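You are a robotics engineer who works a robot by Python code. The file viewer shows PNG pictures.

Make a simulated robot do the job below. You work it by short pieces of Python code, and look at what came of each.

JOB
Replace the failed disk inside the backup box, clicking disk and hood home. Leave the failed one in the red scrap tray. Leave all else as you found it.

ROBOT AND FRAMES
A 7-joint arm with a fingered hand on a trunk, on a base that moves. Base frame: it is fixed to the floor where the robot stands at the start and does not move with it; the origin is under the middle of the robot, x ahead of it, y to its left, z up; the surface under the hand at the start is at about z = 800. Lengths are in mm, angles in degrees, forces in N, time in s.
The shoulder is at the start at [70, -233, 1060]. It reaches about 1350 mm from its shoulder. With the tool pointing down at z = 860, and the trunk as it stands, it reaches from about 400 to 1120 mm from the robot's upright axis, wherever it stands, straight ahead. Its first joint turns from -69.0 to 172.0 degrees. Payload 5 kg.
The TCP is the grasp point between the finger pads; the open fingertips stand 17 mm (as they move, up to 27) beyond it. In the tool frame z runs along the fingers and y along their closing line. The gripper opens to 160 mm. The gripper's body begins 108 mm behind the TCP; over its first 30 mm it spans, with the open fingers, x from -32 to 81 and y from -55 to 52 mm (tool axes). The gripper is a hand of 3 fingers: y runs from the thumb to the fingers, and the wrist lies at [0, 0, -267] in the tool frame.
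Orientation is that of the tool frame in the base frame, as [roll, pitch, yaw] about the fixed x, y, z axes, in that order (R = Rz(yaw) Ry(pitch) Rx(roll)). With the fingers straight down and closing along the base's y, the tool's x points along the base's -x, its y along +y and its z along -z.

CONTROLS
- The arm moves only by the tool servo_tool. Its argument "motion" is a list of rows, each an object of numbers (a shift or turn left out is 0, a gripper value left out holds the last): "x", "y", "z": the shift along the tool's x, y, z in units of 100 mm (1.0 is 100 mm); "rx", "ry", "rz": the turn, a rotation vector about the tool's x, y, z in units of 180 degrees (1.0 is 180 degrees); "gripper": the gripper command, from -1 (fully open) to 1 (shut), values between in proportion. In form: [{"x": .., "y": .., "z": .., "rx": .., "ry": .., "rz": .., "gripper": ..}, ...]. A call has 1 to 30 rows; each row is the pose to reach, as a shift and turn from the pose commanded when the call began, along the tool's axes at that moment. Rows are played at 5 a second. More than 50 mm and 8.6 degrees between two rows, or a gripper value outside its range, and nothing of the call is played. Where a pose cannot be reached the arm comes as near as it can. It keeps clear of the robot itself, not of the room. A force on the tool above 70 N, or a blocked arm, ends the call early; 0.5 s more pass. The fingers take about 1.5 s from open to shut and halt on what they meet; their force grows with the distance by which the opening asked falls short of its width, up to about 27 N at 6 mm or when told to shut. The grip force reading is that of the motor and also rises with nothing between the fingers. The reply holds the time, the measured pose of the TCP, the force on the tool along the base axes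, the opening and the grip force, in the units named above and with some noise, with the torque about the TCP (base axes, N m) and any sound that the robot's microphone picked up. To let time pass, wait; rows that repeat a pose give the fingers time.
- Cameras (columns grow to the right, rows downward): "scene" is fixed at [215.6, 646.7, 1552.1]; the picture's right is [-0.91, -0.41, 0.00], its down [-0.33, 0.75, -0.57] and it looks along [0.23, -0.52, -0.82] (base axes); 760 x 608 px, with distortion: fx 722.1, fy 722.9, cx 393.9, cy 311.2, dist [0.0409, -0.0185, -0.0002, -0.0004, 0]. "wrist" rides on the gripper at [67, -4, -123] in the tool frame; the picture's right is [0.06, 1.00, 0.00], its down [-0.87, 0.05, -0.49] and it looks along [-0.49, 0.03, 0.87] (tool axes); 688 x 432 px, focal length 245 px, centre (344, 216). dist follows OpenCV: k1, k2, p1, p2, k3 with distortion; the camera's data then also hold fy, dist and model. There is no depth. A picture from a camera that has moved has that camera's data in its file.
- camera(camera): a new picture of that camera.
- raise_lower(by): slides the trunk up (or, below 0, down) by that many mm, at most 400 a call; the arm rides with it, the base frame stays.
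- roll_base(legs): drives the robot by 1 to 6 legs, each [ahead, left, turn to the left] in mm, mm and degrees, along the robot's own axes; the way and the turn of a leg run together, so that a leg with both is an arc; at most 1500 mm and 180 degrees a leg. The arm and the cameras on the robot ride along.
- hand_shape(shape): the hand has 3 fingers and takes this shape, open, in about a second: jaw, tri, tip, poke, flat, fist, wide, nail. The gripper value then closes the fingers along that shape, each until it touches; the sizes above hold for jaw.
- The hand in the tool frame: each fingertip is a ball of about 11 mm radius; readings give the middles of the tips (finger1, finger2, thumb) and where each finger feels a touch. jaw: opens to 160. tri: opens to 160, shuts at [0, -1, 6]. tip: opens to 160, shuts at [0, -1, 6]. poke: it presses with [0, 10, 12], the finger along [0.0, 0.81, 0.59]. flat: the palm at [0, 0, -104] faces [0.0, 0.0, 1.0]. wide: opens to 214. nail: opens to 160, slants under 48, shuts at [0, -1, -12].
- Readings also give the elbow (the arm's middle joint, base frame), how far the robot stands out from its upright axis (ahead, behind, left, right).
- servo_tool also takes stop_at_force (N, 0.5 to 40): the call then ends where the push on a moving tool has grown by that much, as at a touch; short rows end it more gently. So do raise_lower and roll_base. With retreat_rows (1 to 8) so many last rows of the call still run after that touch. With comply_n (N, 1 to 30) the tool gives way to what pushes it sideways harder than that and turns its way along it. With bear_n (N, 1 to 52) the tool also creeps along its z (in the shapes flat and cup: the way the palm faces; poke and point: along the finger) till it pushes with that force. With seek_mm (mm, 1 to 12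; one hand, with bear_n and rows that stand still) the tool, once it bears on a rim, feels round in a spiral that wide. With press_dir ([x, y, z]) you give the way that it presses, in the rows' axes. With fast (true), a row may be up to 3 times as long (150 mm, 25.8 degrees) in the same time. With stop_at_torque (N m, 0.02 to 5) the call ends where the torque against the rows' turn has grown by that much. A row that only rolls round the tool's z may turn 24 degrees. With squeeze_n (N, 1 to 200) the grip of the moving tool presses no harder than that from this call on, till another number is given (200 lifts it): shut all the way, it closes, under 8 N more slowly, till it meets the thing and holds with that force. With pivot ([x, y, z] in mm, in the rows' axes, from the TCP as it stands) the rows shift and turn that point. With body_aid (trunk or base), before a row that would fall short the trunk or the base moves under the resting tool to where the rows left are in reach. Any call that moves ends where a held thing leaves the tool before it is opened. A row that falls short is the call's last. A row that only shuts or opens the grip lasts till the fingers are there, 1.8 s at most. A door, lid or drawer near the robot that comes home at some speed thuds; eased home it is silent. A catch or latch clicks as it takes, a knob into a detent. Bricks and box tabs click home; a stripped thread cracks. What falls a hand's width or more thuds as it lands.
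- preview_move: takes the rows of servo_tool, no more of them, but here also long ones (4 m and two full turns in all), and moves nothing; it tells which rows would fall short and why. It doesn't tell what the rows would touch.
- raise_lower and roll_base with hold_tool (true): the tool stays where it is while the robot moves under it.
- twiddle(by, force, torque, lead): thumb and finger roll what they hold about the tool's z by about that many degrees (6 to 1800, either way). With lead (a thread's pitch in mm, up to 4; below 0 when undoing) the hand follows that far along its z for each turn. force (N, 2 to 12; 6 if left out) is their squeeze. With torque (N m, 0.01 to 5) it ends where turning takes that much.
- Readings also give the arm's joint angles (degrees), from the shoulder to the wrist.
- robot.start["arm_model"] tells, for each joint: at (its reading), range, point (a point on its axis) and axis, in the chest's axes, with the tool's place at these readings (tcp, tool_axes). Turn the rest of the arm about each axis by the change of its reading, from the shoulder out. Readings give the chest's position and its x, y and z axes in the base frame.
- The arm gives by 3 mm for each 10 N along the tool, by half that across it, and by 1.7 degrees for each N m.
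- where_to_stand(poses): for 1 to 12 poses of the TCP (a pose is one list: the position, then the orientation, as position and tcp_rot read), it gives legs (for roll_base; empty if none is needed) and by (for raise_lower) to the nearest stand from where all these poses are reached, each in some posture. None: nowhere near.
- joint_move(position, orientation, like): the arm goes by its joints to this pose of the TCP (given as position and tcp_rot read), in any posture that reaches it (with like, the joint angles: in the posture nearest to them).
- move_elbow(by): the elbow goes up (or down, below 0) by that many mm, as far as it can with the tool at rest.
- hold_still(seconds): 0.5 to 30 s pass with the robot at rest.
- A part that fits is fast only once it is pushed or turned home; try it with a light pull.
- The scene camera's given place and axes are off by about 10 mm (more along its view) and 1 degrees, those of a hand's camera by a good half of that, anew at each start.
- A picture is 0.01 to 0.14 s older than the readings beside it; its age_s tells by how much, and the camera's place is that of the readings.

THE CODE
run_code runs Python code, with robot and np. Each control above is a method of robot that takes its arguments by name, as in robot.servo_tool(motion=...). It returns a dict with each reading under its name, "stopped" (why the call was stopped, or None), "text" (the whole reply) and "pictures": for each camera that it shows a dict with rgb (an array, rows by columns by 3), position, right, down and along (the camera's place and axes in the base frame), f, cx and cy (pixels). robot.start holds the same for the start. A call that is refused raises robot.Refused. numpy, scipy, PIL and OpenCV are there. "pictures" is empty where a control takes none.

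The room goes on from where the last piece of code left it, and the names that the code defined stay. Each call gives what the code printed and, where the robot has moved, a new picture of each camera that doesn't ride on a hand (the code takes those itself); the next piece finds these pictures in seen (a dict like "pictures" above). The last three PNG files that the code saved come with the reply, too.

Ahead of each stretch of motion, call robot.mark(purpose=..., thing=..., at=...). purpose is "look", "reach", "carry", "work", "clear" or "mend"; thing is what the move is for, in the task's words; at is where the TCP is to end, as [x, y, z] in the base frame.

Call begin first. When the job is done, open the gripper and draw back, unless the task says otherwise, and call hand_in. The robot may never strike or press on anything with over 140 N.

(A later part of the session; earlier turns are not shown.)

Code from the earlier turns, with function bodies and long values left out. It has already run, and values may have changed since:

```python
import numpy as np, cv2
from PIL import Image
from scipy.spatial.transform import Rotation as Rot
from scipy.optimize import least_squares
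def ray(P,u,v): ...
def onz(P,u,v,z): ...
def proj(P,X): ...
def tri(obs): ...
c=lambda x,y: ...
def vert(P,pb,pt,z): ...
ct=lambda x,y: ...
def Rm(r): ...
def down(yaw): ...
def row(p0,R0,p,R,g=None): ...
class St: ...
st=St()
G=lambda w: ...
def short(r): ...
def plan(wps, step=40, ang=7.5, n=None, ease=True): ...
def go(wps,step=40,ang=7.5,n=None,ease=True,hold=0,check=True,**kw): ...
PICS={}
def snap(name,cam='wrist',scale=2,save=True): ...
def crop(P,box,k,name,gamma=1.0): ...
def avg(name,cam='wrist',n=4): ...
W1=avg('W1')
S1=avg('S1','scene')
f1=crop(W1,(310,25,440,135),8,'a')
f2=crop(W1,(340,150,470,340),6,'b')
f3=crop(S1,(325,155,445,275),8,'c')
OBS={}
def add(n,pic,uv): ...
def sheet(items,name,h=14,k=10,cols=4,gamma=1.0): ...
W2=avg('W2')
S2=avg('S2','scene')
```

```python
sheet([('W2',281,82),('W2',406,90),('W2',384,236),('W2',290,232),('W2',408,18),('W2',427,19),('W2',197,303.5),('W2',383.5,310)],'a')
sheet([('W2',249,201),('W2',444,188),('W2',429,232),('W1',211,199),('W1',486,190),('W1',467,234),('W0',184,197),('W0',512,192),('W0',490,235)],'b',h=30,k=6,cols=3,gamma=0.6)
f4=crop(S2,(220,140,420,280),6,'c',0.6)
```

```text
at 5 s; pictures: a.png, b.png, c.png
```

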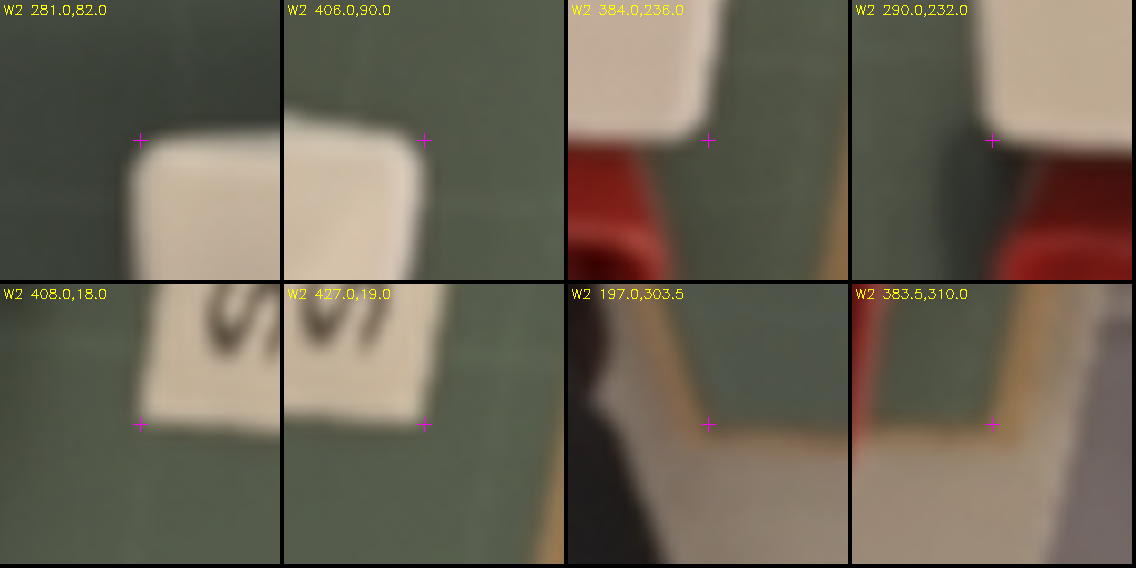

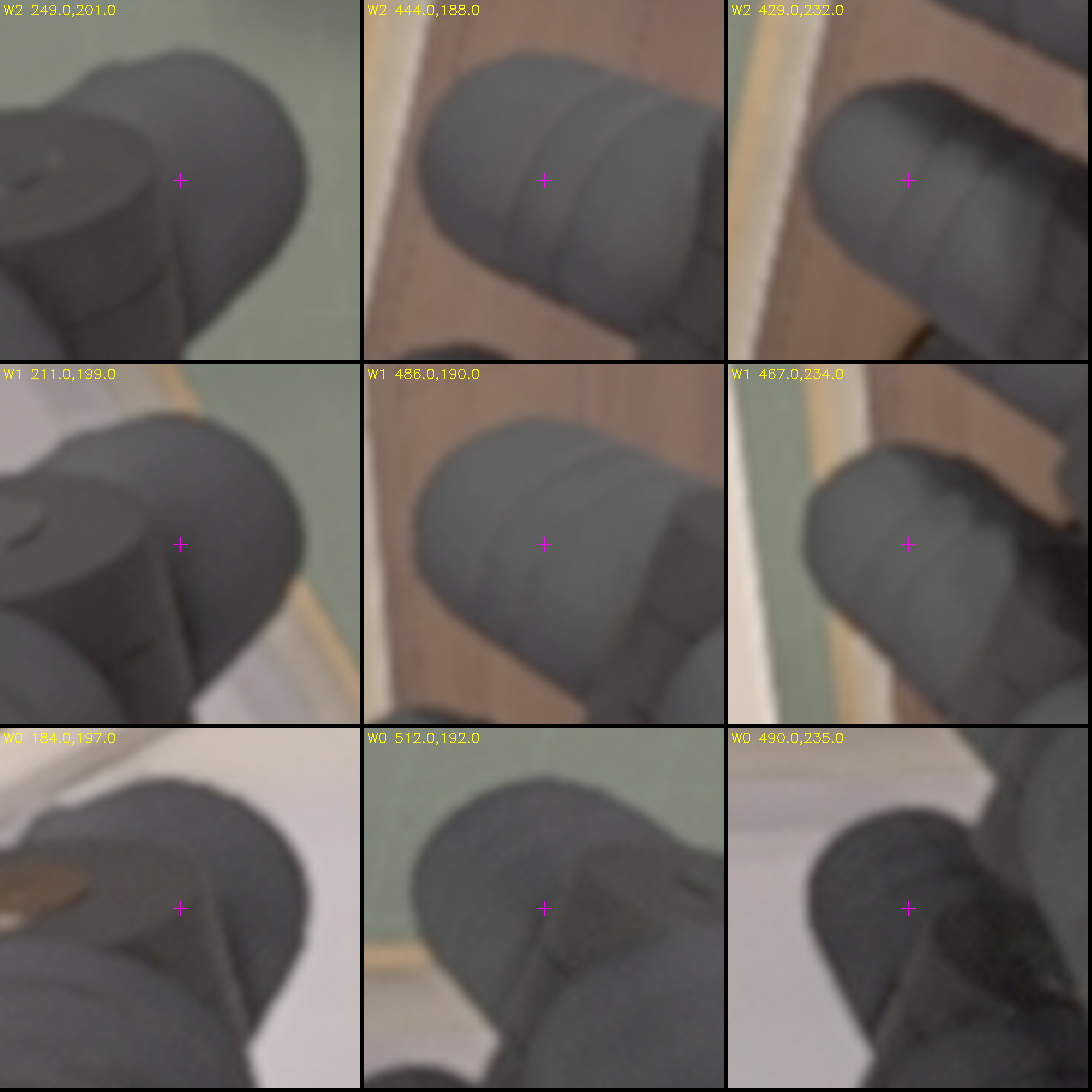

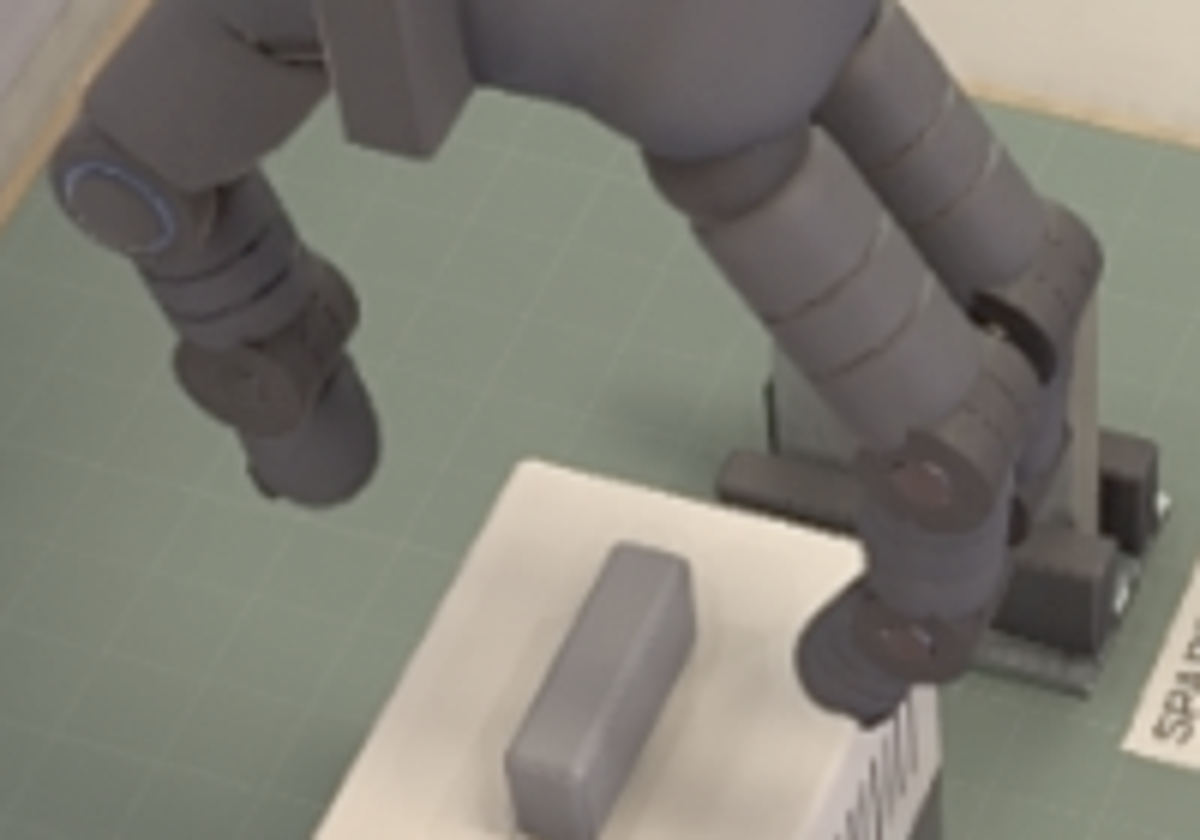

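```python
for n,uv in dict(h_pm=(280.8,82.3),h_mm=(405.6,90.2),h_mp=(383.3,235.6),h_pp=(289.8,232.1),lb_pp=(408,17.8),lb_mp=(426.5,19.1),m_pp=(196.8,303.9),m_mp=(383.6,310.3)).items(): add(n,'W2',uv)
TIPS=[('W2',2,(249.3,200.7)),('W2',0,(442.8,185.8)),('W2',1,(428.8,231.7)),('W1',2,(209.8,198.3)),('W1',0,(485.5,188.2)),('W1',1,(467.2,233.5)),('W0',2,(182.3,196.5)),('W0',0,(512.2,189.7)),('W0',1,(491.7,234.7)),('S2',2,f4(318,445)),('S2',1,f4(855,660))]
PICS['W0']['last']=robot.start;PICS['S0']['last']=robot.start
CAL=dict(S=np.zeros(6),W=np.zeros(6))
def corr(P,x=None,dx=None):
    key='S' if 'dist' in P else 'W'
    if x is None: x=CAL[key]
    A=np.stack([P['right'],P['down'],P['along']],1)
    Q=dict(P); pos=np.array(P['position'])+A@x[:3]; B=A@Rot.from_rotvec(np.radians(x[3:])).as_matrix()
    if dx is not None: pos=pos+dx[:3]; B=Rot.from_rotvec(np.radians(dx[3:])).as_matrix()@B
    Q['position']=pos; Q['right'],Q['down'],Q['along']=B.T
    return Q
def tipw(P,i):
    l=P['last']; return np.array(l['position'])+Rm(l).apply(l['fingertips'][i])
PLANES=[['m_pm','m_pp','m_mp','lb_pm','lb_mm','lb_mp','lb_pp'],['h_pm','h_mm','h_mp','h_pp'],['sp_pp','sp_pm','sp_mm','sp_mp']]
PT={};DX={}
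def BA(verbose=True):
    names=[n for n in OBS if len(OBS[n])>=2]
    wp=sorted({k for n in names for k in OBS[n] if k[0]=='W'})
    X0=np.array([tri([(corr(PICS[k]),*uv) for k,uv in OBS[n].items()])[0] for n in names])
    def unpack(x):
        dx={k:x[12+6*i:18+6*i] for i,k in enumerate(wp)}
        return x[:6],x[6:12],dx,dict(zip(names,x[12+6*len(wp):].reshape(-1,3)))
    def res(x,show=False):
        xs,xw,dx,X=unpack(x); r=[xs/[8,8,12,.8,.8,.8],xw/[4,4,6,.5,.5,.5]]
        for k in wp: r.append(dx[k]/[.3,.3,.3,.08,.08,.08])
        C={k:corr(PICS[k],xs if k[0]=='S' else xw,dx.get(k)) for k in {k for n in names for k in OBS[n]}|{t[0] for t in TIPS}}
        for n in names:
            es=[]
            for k,uv in OBS[n].items(): e=proj(C[k],X[n])[0]-uv; r.append(e/0.5); es.append((k,e.round(1).tolist()))
            if show: print(n,X[n],es)
        for k,i,uv in TIPS:
            e=proj(C[k],tipw(PICS[k],i))[0]-uv; r.append(e/1.5)
            if show: print('tip',k,i,e)
        for pl in PLANES:
            z=np.array([X[n][2] for n in pl if n in X]); 
            if len(z): r.append((z-z.mean())/0.4)
        return np.concatenate(r)
    x0=np.r_[CAL['S'],CAL['W'],np.zeros(6*len(wp)),X0.ravel()]
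    o=least_squares(res,x0,loss='soft_l1'); xs,xw,dx,X=unpack(o.x); CAL['S'],CAL['W']=xs,xw; PT.update(X); DX.update(dx)
    if verbose: res(o.x,True)
    cov=np.linalg.inv(o.jac.T@o.jac); sd=np.sqrt(np.diag(cov))
    print('S',xs.round(2).tolist(),'W',xw.round(2).tolist(),'cost',o.cost,'sd',sd[:12].round(2).tolist(),sd[-3:])
BA()
hc=np.mean([PT[n] for n in PLANES[1]],0); print('hood',hc)
def yawof(a,b): d=PT[a]-PT[b]; return round(np.degrees(np.arctan2(d[1],d[0])),2),round(np.linalg.norm(d),1)
print(yawof('h_pp','h_mp'),yawof('h_pm','h_mm'),yawof('h_pp','h_pm'),yawof('h_mp','h_mm'),yawof('sp_pp','sp_mp'),yawof('sp_pm','sp_mm'),yawof('m_pp','m_mp'),yawof('m_pp','m_pm'))
```

```text
sp_pp [542.7  75.6 915.6] [('S1', [-0.7, 0.4]), ('W1', [0.2, -0.4])]
sp_pm [544.3  60.2 915.4] [('S1', [0.1, -0.1]), ('W1', [-0.0, 0.1])]
sp_mm [475.3  53.7 915.5] [('S1', [0.1, 0.1]), ('W1', [-0.1, -0.0])]
sp_mp [473.7  68.5 915.3] [('S1', [-0.2, -0.4]), ('W1', [0.2, 0.1])]
lb_pm [457.4  18.6 811.2] [('S1', [-0.3, 0.2]), ('W1', [0.1, -0.2])]
lb_mm [438.8  16.8 811.2] [('S1', [0.0, -0.0]), ('W1', [-0.0, 0.0])]
lb_mp [430.9  97.5 811.3] [('S1', [0.3, 0.2]), ('W1', [-0.2, 0.2]), ('W2', [0.0, -0.2])]
lb_pp [449.4  99.5 811.3] [('S1', [0.0, 0.5]), ('W1', [-0.0, -0.2]), ('W2', [-0.1, -0.0])]
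h_pp [533.9 285.8 934. ] [('S1', [-0.2, 0.3]), ('W1', [0.3, -0.0]), ('W2', [-0.0, -0.4])]
h_mp [450.8 277.7 933.7] [('S1', [0.6, -0.1]), ('W1', [0.0, 0.2]), ('W2', [-0.3, 0.1])]
h_mm [462.4 161.6 933.7] [('S1', [0.2, -0.2]), ('W1', [-0.2, 0.0]), ('W2', [0.1, 0.1])]
h_pm [544.9 169.5 933.7] [('S1', [-0.7, -0.3]), ('W1', [0.2, -0.3]), ('W2', [0.1, 0.1])]
m_pm [768.9 -53.5 811.1] [('S1', [0.3, -0.3]), ('W0', [0.5, -0.0]), ('W1', [-0.1, -0.0])]
m_pp [710.9 548.  811.1] [('S1', [0.0, -0.1]), ('W1', [-0.1, 1.6]), ('W2', [0.2, -0.1])]
m_mp [376.6 515.4 811.1] [('S1', [0.1, -0.0]), ('W1', [-0.0, 0.1]), ('W2', [-0.2, 0.1])]
tip W2 2 [5.6 0.9]
tip W2 0 [-6.3  1.6]
tip W2 1 [-3.6 -0.5]
tip W1 2 [ 0.6 -0.2]
tip W1 0 [-0.7 -0.2]
tip W1 1 [ 0.  -0.5]
tip W0 2 [-1.2  0.7]
tip W0 0 [ 1.  -0.3]
tip W0 1 [0.2 1. ]
tip S2 2 [2.3 0.7]
tip S2 1 [-1.8 -0.9]
S [-3.29, -3.39, 2.77, -0.11, -0.19, 0.24] W [-2.77, 0.24, 5.39, -0.13, 0.14, 0.07] cost 23.228196693435155 sd [2.75, 2.72, 4.24, 0.2, 0.18, 0.18, 0.69, 0.52, 0.67, 0.14, 0.18, 0.15] [1.6 2.3 1.7]
hood [498.  223.7 933.8]
(np.float64(5.51), np.float64(83.5)) (np.float64(5.47), np.float64(82.9)) (np.float64(95.41), np.float64(116.8)) (np.float64(95.71), np.float64(116.7)) (np.float64(5.89), np.float64(69.4)) (np.float64(5.38), np.float64(69.3)) (np.float64(5.58), np.float64(335.9)) (np.float64(95.51), np.float64(604.3))
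at 5 s; pictures: none, as the robot has not moved
```

```python
TIPS=[t for t in TIPS if t[0] not in('W2','S2')]
BA(False)
hc=np.mean([PT[n] for n in PLANES[1]],0); print('hood',hc)
Rb=down(185.5)
robot.mark(purpose='reach',thing='hood of the backup box',at=[498,224,954])
r=go([([hc[0]+0.5,hc[1],975],down(185.8),G(55)),([hc[0]+0.5,hc[1],954],down(185.8),G(40))],step=18,stop_at_force=8)
if not r['stopped']:
    r=robot.servo_tool(motion=[dict(gripper=1.0)]); st.g=1.0; st.last=r; short(r)
W3=avg('W3'); S3=avg('S3','scene')
Image.fromarray(W3['rgb']).resize((1376,864),Image.LANCZOS).save('a.png')
f4=crop(S3,(240,180,420,380),5,'c',0.7)
```

```text
S [-2.61, -4.34, 2.8, -0.12, -0.22, 0.22] W [-2.67, 0.04, 4.78, -0.16, 0.14, 0.05] cost 12.340884576663845 sd [2.84, 3.14, 4.79, 0.2, 0.18, 0.18, 0.72, 0.56, 0.71, 0.14, 0.18, 0.15] [1.7 2.8 2. ]
hood [497.9 223.1 934.5]
3 rows; cmd [498.4 223.1 954. ]
{'t': 7.6, 'stopped': None, 'position': [497.9, 224.4, 954.7], 'tcp_rot': [179.7, -0.3, -84.2], 'contact_force': [0.3, -0.1, 0.0], 'ft_torque': [-0.01, 0.01, 0.01], 'gripper_width': 38.6, 'grasp_force': 0.1}
fingertips: [[14.7, 29.8, 5.8], [-15.0, 30.1, 5.9], [-0.4, -31.2, 5.5]]
joint angles: [136.0, -0.4, -103.4, 112.4, -58.0, 37.1, 22.3]
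joints allow a turn about the tool's z of: [150.0, -210.0]
{'t': 9.5, 'stopped': None, 'position': [497.9, 225.9, 953.7], 'tcp_rot': [179.7, -0.3, -84.2], 'contact_force': [1.1, 0.8, 0.3], 'ft_torque': [-0.01, 0.02, 0.03], 'gripper_width': 12.2, 'grasp_force': 27.3}
mean force: [0.4, 0.33, 0.24]
fingertips: [[15.5, 14.7, 5.3], [-15.5, 15.0, 6.4], [-0.4, -16.8, 4.6]]
touch: [[14.3, 7.8, 6.1], [-15.0, 7.7, 5.5], [1.2, -7.9, 4.2]]
joint angles: [136.0, -0.3, -103.4, 112.5, -58.0, 37.1, 22.3]
joints allow a turn about the tool's z of: [150.0, -210.0]
at 10 s; pictures: scene, a.png, c.png
```

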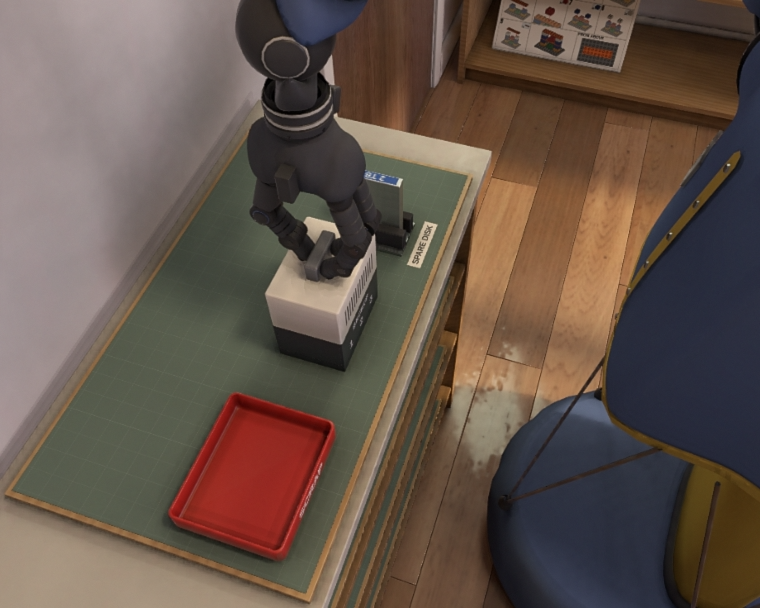

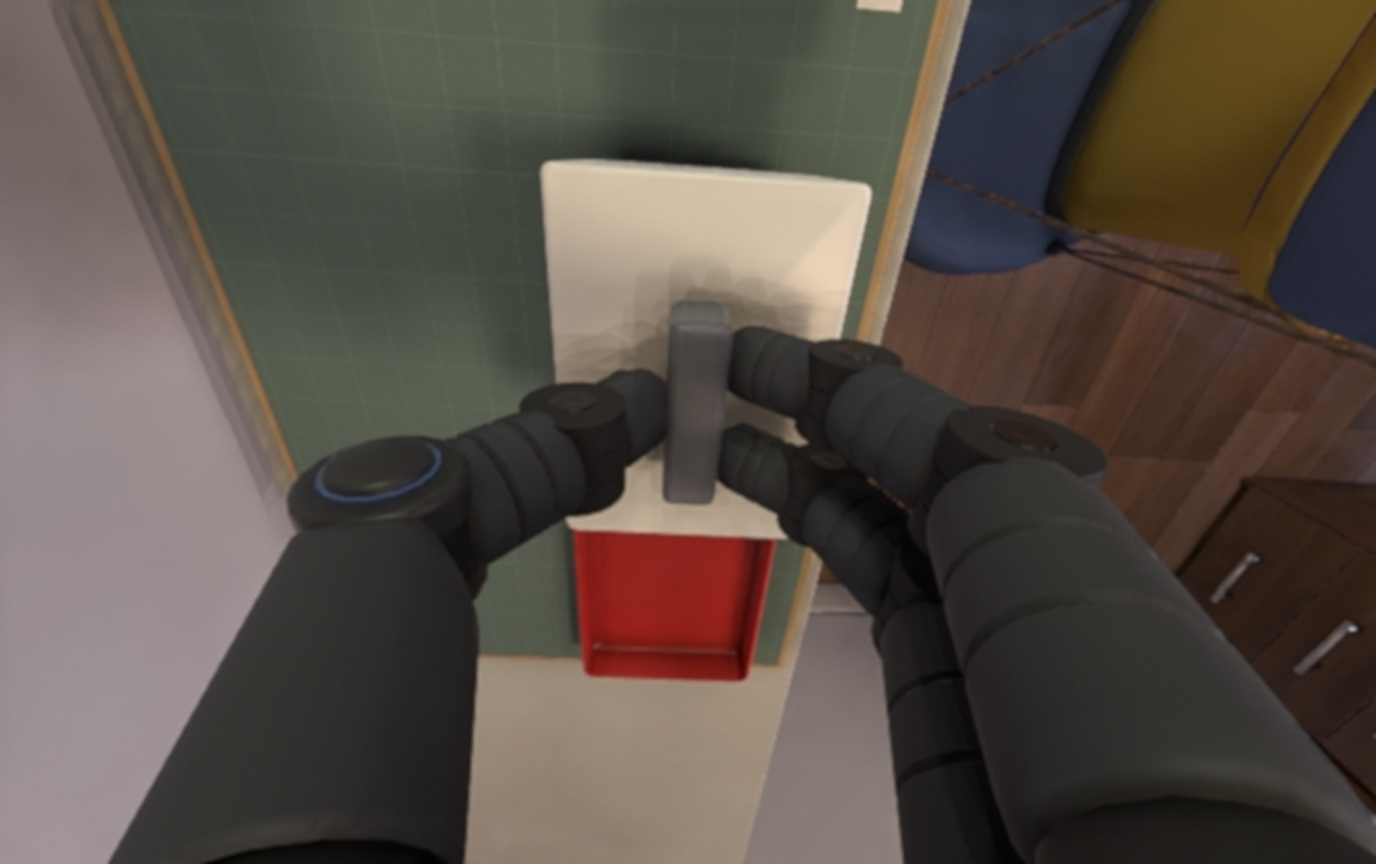

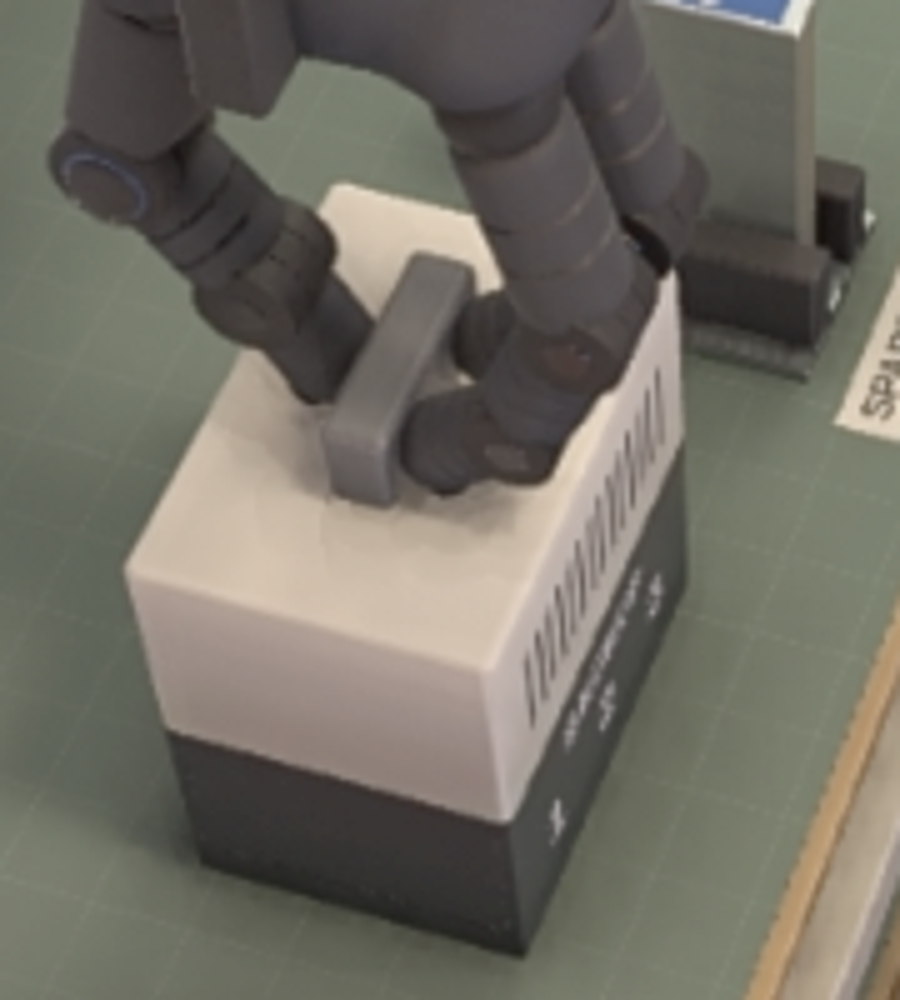

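```python
def pose_from_cam(P):
    # TCP pose from the given camera data (same readings), using the nominal mount
    A=np.stack([P['right'],P['down'],P['along']],1); R=A@MA.T
    return np.array(P['position'])-R@MP, Rot.from_matrix(R)
ms=[]
for k in ('W0','W1','W2','W3'):
    P=PICS[k]; l=P['last']; A=np.stack([P['right'],P['down'],P['along']],1)
    ms.append((Rm(l).inv().apply(P['position']-np.array(l['position'])),Rm(l).as_matrix().T@A)); print(ms[-1][0],ms[-1][1].round(3).tolist())
MP,MA=ms[0]
print(pose_from_cam(W3)[0],pose_from_cam(W3)[1].as_euler('xyz',degrees=True))
HOODGRIP=(st.p.copy(),st.R)
robot.mark(purpose='work',thing='hood of the backup box',at=[498,224,972])
r=go([(st.p+[0,0,18],st.R)],n=6,ease=False,stop_at_force=25)
S4=avg('S4','scene',2); f4=crop(S4,(240,180,420,380),5,'c',0.7)
```

```text
[  67.    -4.  -122.5] [[0.06, -0.869, -0.491], [0.998, 0.053, 0.028], [0.002, -0.492, 0.871]]
[  65.6   -3.5 -122.7] [[0.063, -0.868, -0.492], [0.998, 0.056, 0.03], [0.001, -0.493, 0.87]]
[  66.7   -3.  -121.8] [[0.063, -0.868, -0.493], [0.998, 0.056, 0.03], [0.002, -0.493, 0.87]]
[  68.2   -3.1 -122.2] [[0.06, -0.869, -0.491], [0.998, 0.053, 0.028], [0.002, -0.492, 0.871]]
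[497.2 224.6 953.4] [179.7  -0.3 -84.2]
6 rows; cmd [498.4 223.1 972. ]
{'t': 11.2, 'stopped': None, 'position': [497.6, 225.8, 971.9], 'tcp_rot': [179.8, -0.2, -84.2], 'contact_force': [0.7, -0.1, -1.0], 'ft_torque': [-0.03, 0.05, 0.04], 'gripper_width': 12.1, 'grasp_force': 27.2}
fingertips: [[15.7, 15.3, 5.9], [-15.6, 15.9, 5.5], [-0.4, -16.8, 4.6]]
touch: [[15.0, 8.3, 6.4], [-15.1, 8.0, 5.8], [-0.2, -7.8, 3.7]]
joint angles: [137.0, 0.1, -102.8, 111.7, -58.8, 38.7, 21.5]
joints allow a turn about the tool's z of: [150.0, -210.0]
heard: pop
at 11 s; pictures: scene, c.png
```

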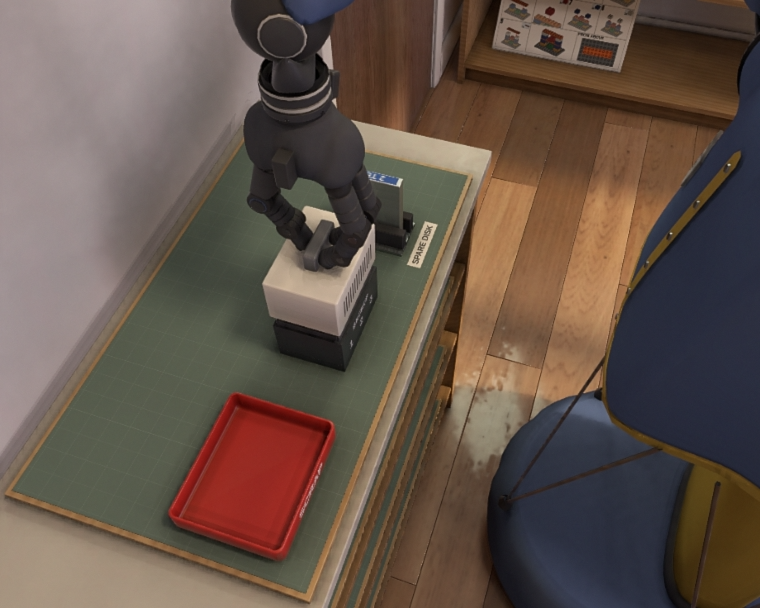

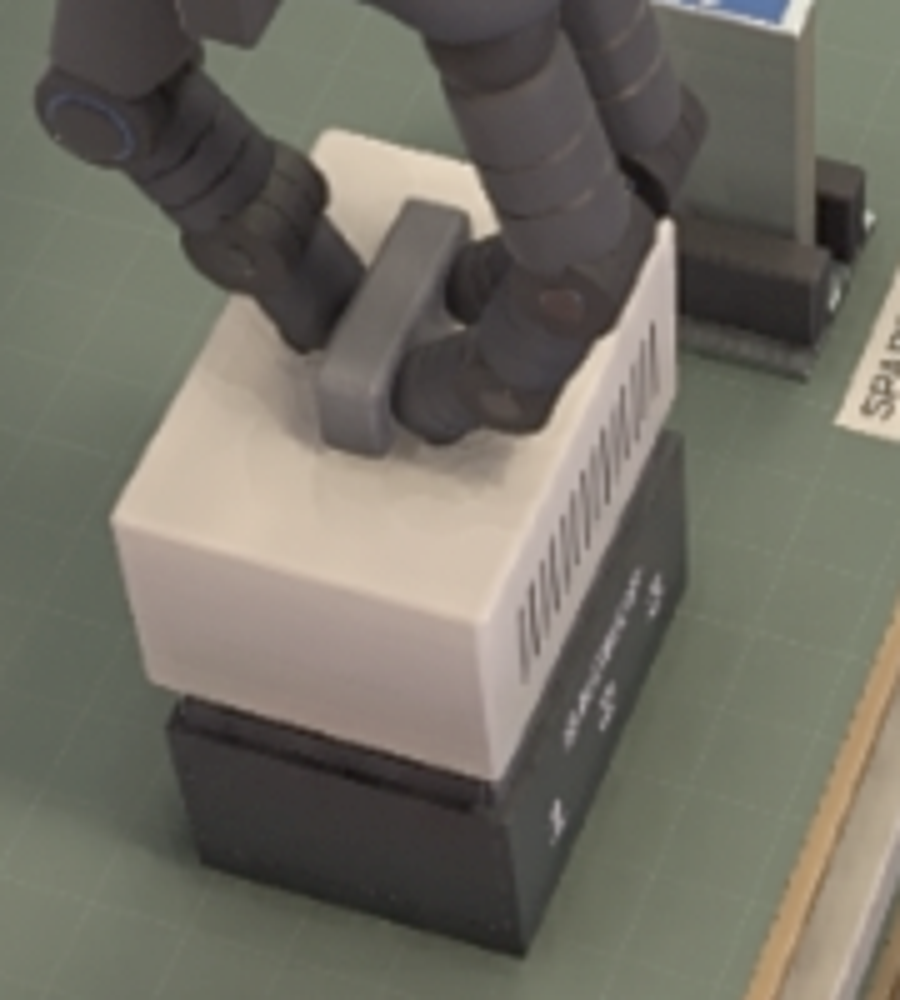

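```python
MP=np.array([67,-3.7,-122.6])
def meas(n=8):
    ps=[];Rs=[]
    for i in range(n):
        p,R=pose_from_cam(robot.camera(camera='wrist')['pictures']['wrist']); ps.append(p);Rs.append(R)
    return np.mean(ps,0),Rot.concatenate(Rs).mean(),np.std(ps,0)
def sync():
    p,R,sd=meas(); print('sync',st.p,'->',p,R.as_euler('xyz',degrees=True).round(2).tolist(),sd.round(2).tolist()); st.p,st.R=p,R
sync()
HOODUP=(st.p.copy(),st.R)
W4=avg('W4')
HP=np.array([634,238,893.])
robot.mark(purpose='carry',thing='hood of the backup box',at=HP.tolist())
p=st.p
r=go([([p[0],p[1],1025],st.R),([p[0]+25,p[1]+2,1045],st.R),([610,236,1040],st.R),([634,238,1000],st.R),([634,238,905],st.R)],step=32)
if r and not r['stopped']:
    r=go([([634,238,890],st.R)],n=5,ease=False,stop_at_force=3)
W5=avg('W5'); S5=avg('S5','scene')
Image.fromarray(W5['rgb']).resize((1376,864),Image.LANCZOS).save('a.png')
f5=crop(S5,(260,210,400,380),7,'c',0.7)
```

```text
sync [498.4 223.1 972. ] -> [497.8 225.4 971.5] [179.77, -0.36, -84.18] [0.0, 0.0, 0.0]
12 rows; cmd [634. 238. 905.]
{'t': 14.2, 'stopped': None, 'position': [634.2, 238.8, 909.7], 'tcp_rot': [179.9, -0.1, -84.2], 'contact_force': [0.8, -0.2, -1.0], 'ft_torque': [0.02, 0.03, 0.01], 'gripper_width': 12.1, 'grasp_force': 27.3}
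fingertips: [[15.7, 15.3, 5.9], [-15.6, 15.9, 5.5], [-0.4, -16.8, 4.6]]
touch: [[15.4, 8.1, 6.4], [-14.6, 7.8, 5.6], [-0.1, -7.7, 4.0]]
joint angles: [131.5, -4.2, -114.2, 98.2, -56.5, 37.0, 8.8]
joints allow a turn about the tool's z of: [170.0, -140.0]
5 rows; cmd [635.7 238.5 893.5]
{'t': 16.0, 'stopped': "stopped in row 5: the force on the tool changed by as much as was asked; the commanded pose now lies on the row's line, as far along as the tool got", 'position': [635.7, 238.5, 893.5], 'tcp_rot': [179.9, -0.1, -84.2], 'contact_force': [1.2, 1.2, 0.8], 'ft_torque': [-0.02, 0.02, 0.0], 'gripper_width': 12.1, 'grasp_force': 27.0}
fingertips: [[15.7, 15.3, 5.9], [-15.6, 15.9, 5.5], [-0.4, -16.8, 4.6]]
touch: [[15.2, 8.0, 6.2], [-14.6, 8.6, 6.0], [-0.1, -8.3, 3.7]]
joint angles: [130.4, -4.2, -114.6, 98.7, -56.3, 35.6, 9.1]
joints allow a turn about the tool's z of: [170.0, -140.0]
stopped in row 5: the force on the tool changed by as much as was asked; the commanded pose now lies on the row's line, as far along as the tool got
at 16 s; pictures: scene, a.png, c.png
```

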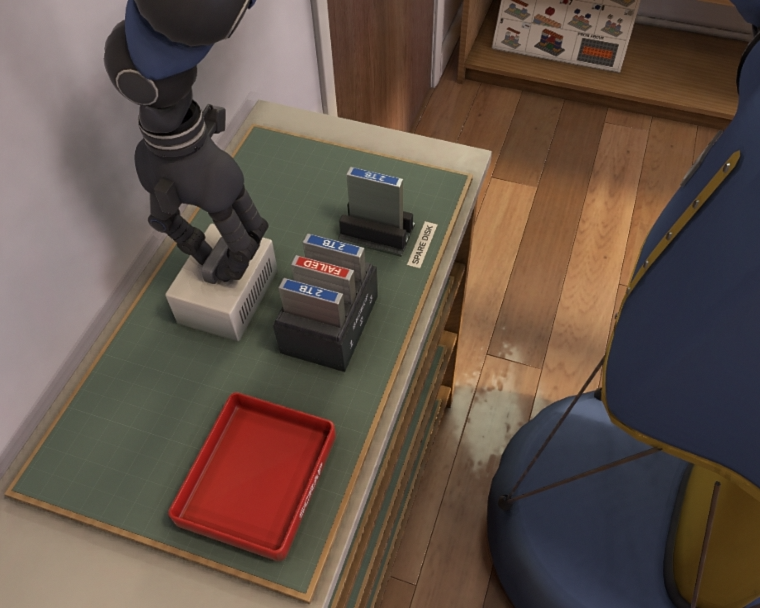

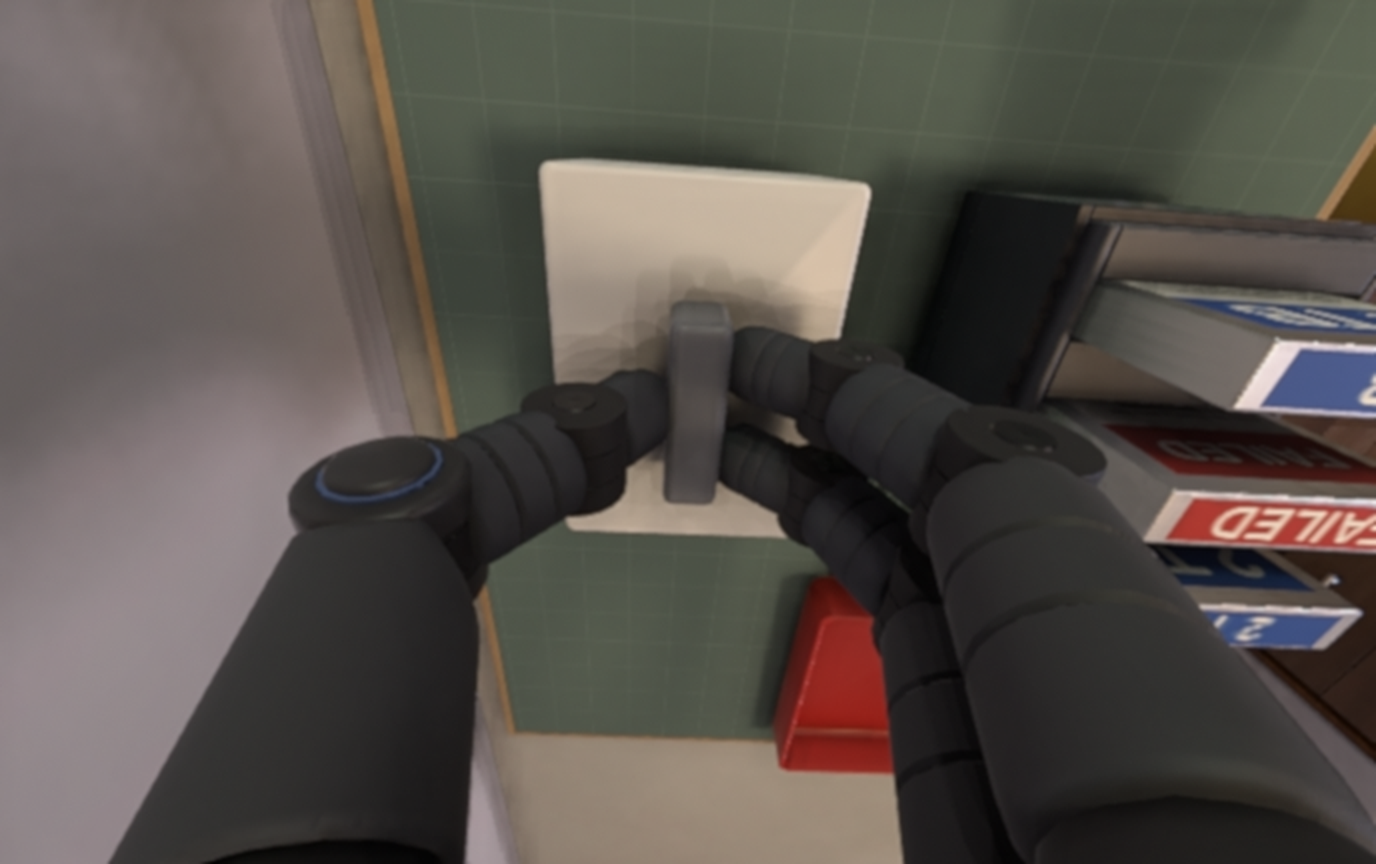

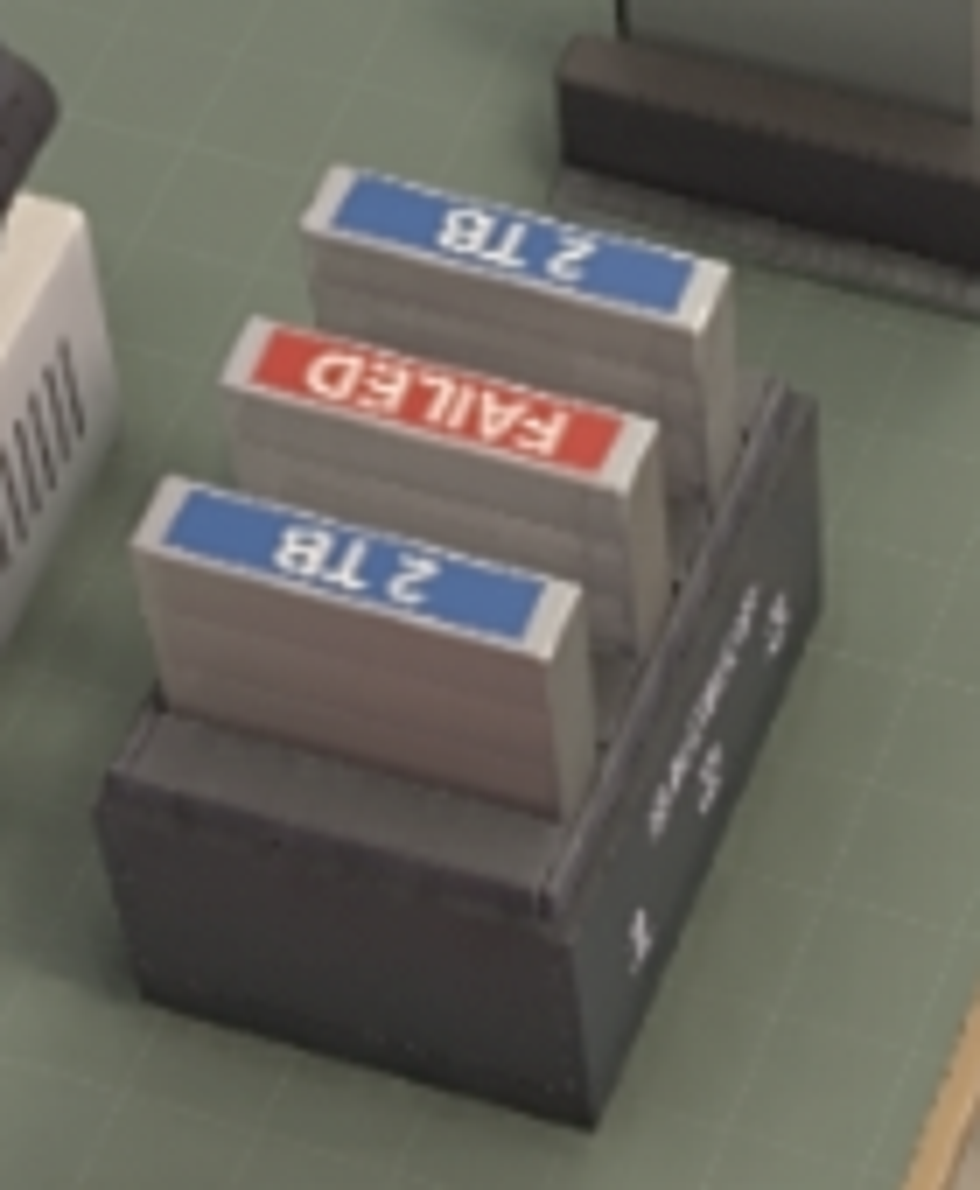

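```python
HOODSET=(st.p.copy(),st.R)
h=lambda x,y:((x+.5)/2-.5,(y+.5)/2-.5)
for n,a in dict(f_pp=(219,380),f_pm=(255,316),f_mm=(657,420),f_mp=(620,495),d1_pp=(131,543),d1_pm=(170,476),d1_mm=(583,585),d1_mp=(545,660),d3_pp=(301,220),d3_pm=(335,165),d3_mm=(733,262),d3_mp=(698,330)).items(): add(n,'S5',f5(*a))
for n,a in dict(d3_pm=(1277,339),d3_pp=(1235,407),f_pm=(1174,490),f_pp=(1143,540),d1_mm=(1362,611),d1_mp=(1322,648)).items(): add(n,'W5',h(*a))
for n,a in dict(h_pm=(540,163),h_mm=(872,186)).items(): add(n,'W3',h(*a))
add('m_pp','W5',h(516,730)); add('m_mp','W3',h(778,662))
PLANES.append([f'{a}_{b}' for a in('f','d1','d3') for b in('pp','pm','mm','mp')])
BA()
zt=np.mean([PT[n][2] for n in PLANES[3] if n in PT]); Sc=corr(S5)
for a in ('f','d1','d3'):
    q=np.array([onz(Sc,*OBS[f'{a}_{b}']['S5'],zt) for b in('pp','pm','mm','mp')]); print(a,q.mean(0),q.round(1).tolist())
for nm,sp,wp in [('tray++',(68,580),(592,629)),('tray-+',(535,740),(740,634)),('tray+-',(330,85),(582,478)),('tray--',(745,205),(761,483))]:
    print(nm,tri([(Sc,*ct(*sp)),(corr(W2),*h(*wp))]))
zm=PT['m_pm'][2]
print('tray floor',onz(Sc,*ct(350,150),zm+3),onz(Sc,*ct(118,590),zm+3),onz(Sc,*ct(700,258),zm+3))
```

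```text
sp_pp [542.7  75.3 916.1] [('S1', [-0.6, 0.4]), ('W1', [0.2, -0.4])]
sp_pm [544.4  59.9 915.9] [('S1', [0.1, -0.1]), ('W1', [-0.0, 0.1])]
sp_mm [475.5  53.4 916. ] [('S1', [0.1, 0.1]), ('W1', [-0.1, -0.0])]
sp_mp [473.9  68.2 915.8] [('S1', [-0.2, -0.4]), ('W1', [0.2, 0.1])]
lb_pm [457.7  18.4 811.7] [('S1', [-0.3, 0.3]), ('W1', [0.1, -0.2])]
lb_mm [439.2  16.6 811.7] [('S1', [0.0, 0.0]), ('W1', [-0.0, 0.0])]
lb_mp [431.2  97.2 811.8] [('S1', [0.3, 0.3]), ('W1', [-0.2, 0.1]), ('W2', [-0.0, -0.1])]
lb_pp [449.7  99.1 811.9] [('S1', [0.0, 0.6]), ('W1', [-0.0, -0.3]), ('W2', [-0.2, -0.0])]
h_pp [533.9 285.2 934.6] [('S1', [-0.3, 0.3]), ('W1', [0.2, -0.1]), ('W2', [-0.0, -0.4])]
h_mp [450.9 277.1 934.2] [('S1', [0.6, -0.1]), ('W1', [0.0, 0.2]), ('W2', [-0.3, 0.1])]
h_mm [462.6 161.  934.3] [('S1', [0.2, -0.4]), ('W1', [-0.3, -0.1]), ('W2', [-0.0, 0.0]), ('W3', [0.1, 0.1])]
h_pm [545.1 169.1 934.3] [('S1', [-0.8, -0.4]), ('W1', [0.1, -0.3]), ('W2', [-0.2, 0.2]), ('W3', [0.3, -0.1])]
m_pm [769.1 -53.8 811.6] [('S1', [0.3, -0.3]), ('W0', [0.4, 0.0]), ('W1', [-0.1, -0.0])]
m_pp [710.8 547.3 811.6] [('S1', [0.0, -0.1]), ('W1', [0.0, 1.3]), ('W2', [0.4, -0.3]), ('W5', [-0.2, 0.2])]
m_mp [376.6 514.4 811.6] [('S1', [0.1, -0.1]), ('W1', [0.1, -0.1]), ('W2', [-0.0, -0.1]), ('W3', [-0.3, 0.7])]
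f_pp [531.8 233.2 925.8] [('S5', [0.2, 0.0]), ('W5', [-0.1, -0.0])]
f_pm [533.4 219.4 925.5] [('S5', [-0.3, 0.0]), ('W5', [0.1, 0.0])]
d1_mm [461.8 246.2 925.6] [('S5', [-0.3, 0.1]), ('W5', [0.1, -0.0])]
d1_mp [460.5 260.6 925.6] [('S5', [0.2, -0.2]), ('W5', [-0.1, 0.1])]
d3_pp [535.3 199.2 926. ] [('S5', [0.2, 0.3]), ('W5', [-0.1, -0.1])]
d3_pm [536.7 185.8 925.5] [('S5', [-0.1, -0.1]), ('W5', [0.0, 0.0])]
tip W1 2 [1.1 0.1]
tip W1 0 [-1.2  0.3]
tip W1 1 [-0.5 -0.2]
tip W0 2 [-0.6  0.7]
tip W0 0 [ 0.4 -0.3]
tip W0 1 [-0.3  0.8]
S [-2.43, -4.26, 3.48, -0.12, -0.25, 0.23] W [-2.45, 0.0, 4.79, -0.24, 0.07, 0.06] cost 18.27822858035338 sd [2.75, 2.83, 3.2, 0.19, 0.17, 0.15, 0.63, 0.55, 0.71, 0.13, 0.15, 0.15] [0.7 0.7 0.9]
f [498.6 223.2 925.7] [[532.1, 233.2, 925.7], [533.2, 219.4, 925.7], [465.2, 212.4, 925.7], [464.0, 228.0, 925.7]]
d1 [495.3 256.7 925.7] [[529.1, 267.0, 925.7], [529.9, 253.1, 925.7], [461.6, 245.9, 925.7], [460.6, 260.9, 925.7]]
d3 [501.9 189.1 925.7] [[535.9, 198.7, 925.7], [536.4, 186.1, 925.7], [468.2, 178.4, 925.7], [467.2, 193.3, 925.7]]
tray++ (array([531.4, 510. , 843.7]), [[0.2, 0.0], [-0.2, 0.1]])
tray-+ (array([407.4, 497.9, 843.1]), [[-1.1, -0.1], [0.6, -0.2]])
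tray+- (array([547.4, 362.3, 839.1]), [[0.3, 0.1], [-0.3, 0.1]])
tray-- (array([424.6, 348.2, 839. ]), [[0.6, -0.1], [-0.5, 0.2]])
tray floor [542.8 368.4 814.6] [531.2 501.6 814.6] [436.4 358.  814.6]
at 16 s; pictures: none, as the robot has not moved
```

```python
robot.mark(purpose='clear',thing='hood of the backup box',at=[630,237,945])
r=robot.servo_tool(motion=[dict(gripper=G(38))]); st.g=G(38); st.last=r; short(r)
sync()
robot.mark(purpose='reach',thing='failed disk',at=[498,223,975])
r=go([([st.p[0],st.p[1],930],st.R,G(42)),([600,234,975],down(185.5),G(70)),([530,226,988],down(185.5),G(110)),([498.4,223,978],down(185.5),G(130))],step=34)
r=robot.hand_shape(shape='tip'); st.g=-1; st.last=r; short(r)
W6=avg('W6'); S6=avg('S6','scene')
Image.fromarray(W6['rgb']).resize((1376,864),Image.LANCZOS).save('a.png')
f6=crop(S6,(200,100,440,380),4,'c',0.7)
```

```text
{'t': 17.3, 'stopped': None, 'position': [635.5, 238.4, 893.3], 'tcp_rot': [179.9, -0.1, -84.2], 'contact_force': [-1.2, -0.8, -0.3], 'ft_torque': [-0.03, -0.03, -0.01], 'gripper_width': 37.7, 'grasp_force': 0.1}
mean force: [0.51, 0.21, 0.55]
fingertips: [[15.3, 28.7, 6.0], [-15.3, 29.1, 6.5], [0.0, -31.5, 4.8]]
joint angles: [130.4, -4.2, -114.6, 98.7, -56.3, 35.6, 9.1]
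joints allow a turn about the tool's z of: [170.0, -140.0]
sync [635.7 238.5 893.5] -> [633.9 237.5 891.9] [179.84, -0.13, -84.15] [0.0, 0.0, 0.0]
7 rows; cmd [498.4 223.  978. ]
{'t': 19.2, 'stopped': None, 'position': [498.1, 223.2, 979.5], 'tcp_rot': [-179.8, 0.2, -84.8], 'contact_force': [-1.2, 0.0, 0.0], 'ft_torque': [0.01, 0.02, -0.01], 'gripper_width': 117.4, 'grasp_force': 0.1}
fingertips: [[14.4, 73.0, 6.6], [-14.9, 73.4, 7.4], [0.2, -74.2, 4.6]]
joint angles: [137.6, 0.6, -102.5, 111.9, -58.7, 38.9, 22.0]
joints allow a turn about the tool's z of: [150.0, -210.0]
{'t': 20.2, 'stopped': None, 'position': [498.0, 223.2, 979.6], 'tcp_rot': [-179.9, 0.1, -84.7], 'contact_force': [1.3, -0.5, -0.7], 'ft_torque': [0.01, -0.02, 0.01], 'gripper_width': 160.1, 'grasp_force': 0.1}
fingertips: [[14.8, 90.6, 6.2], [-15.1, 91.5, 7.4], [0.9, -91.9, 4.3]]
joint angles: [137.5, 0.6, -102.5, 111.8, -58.7, 39.0, 21.9]
at 20 s; pictures: scene, a.png, c.png
```

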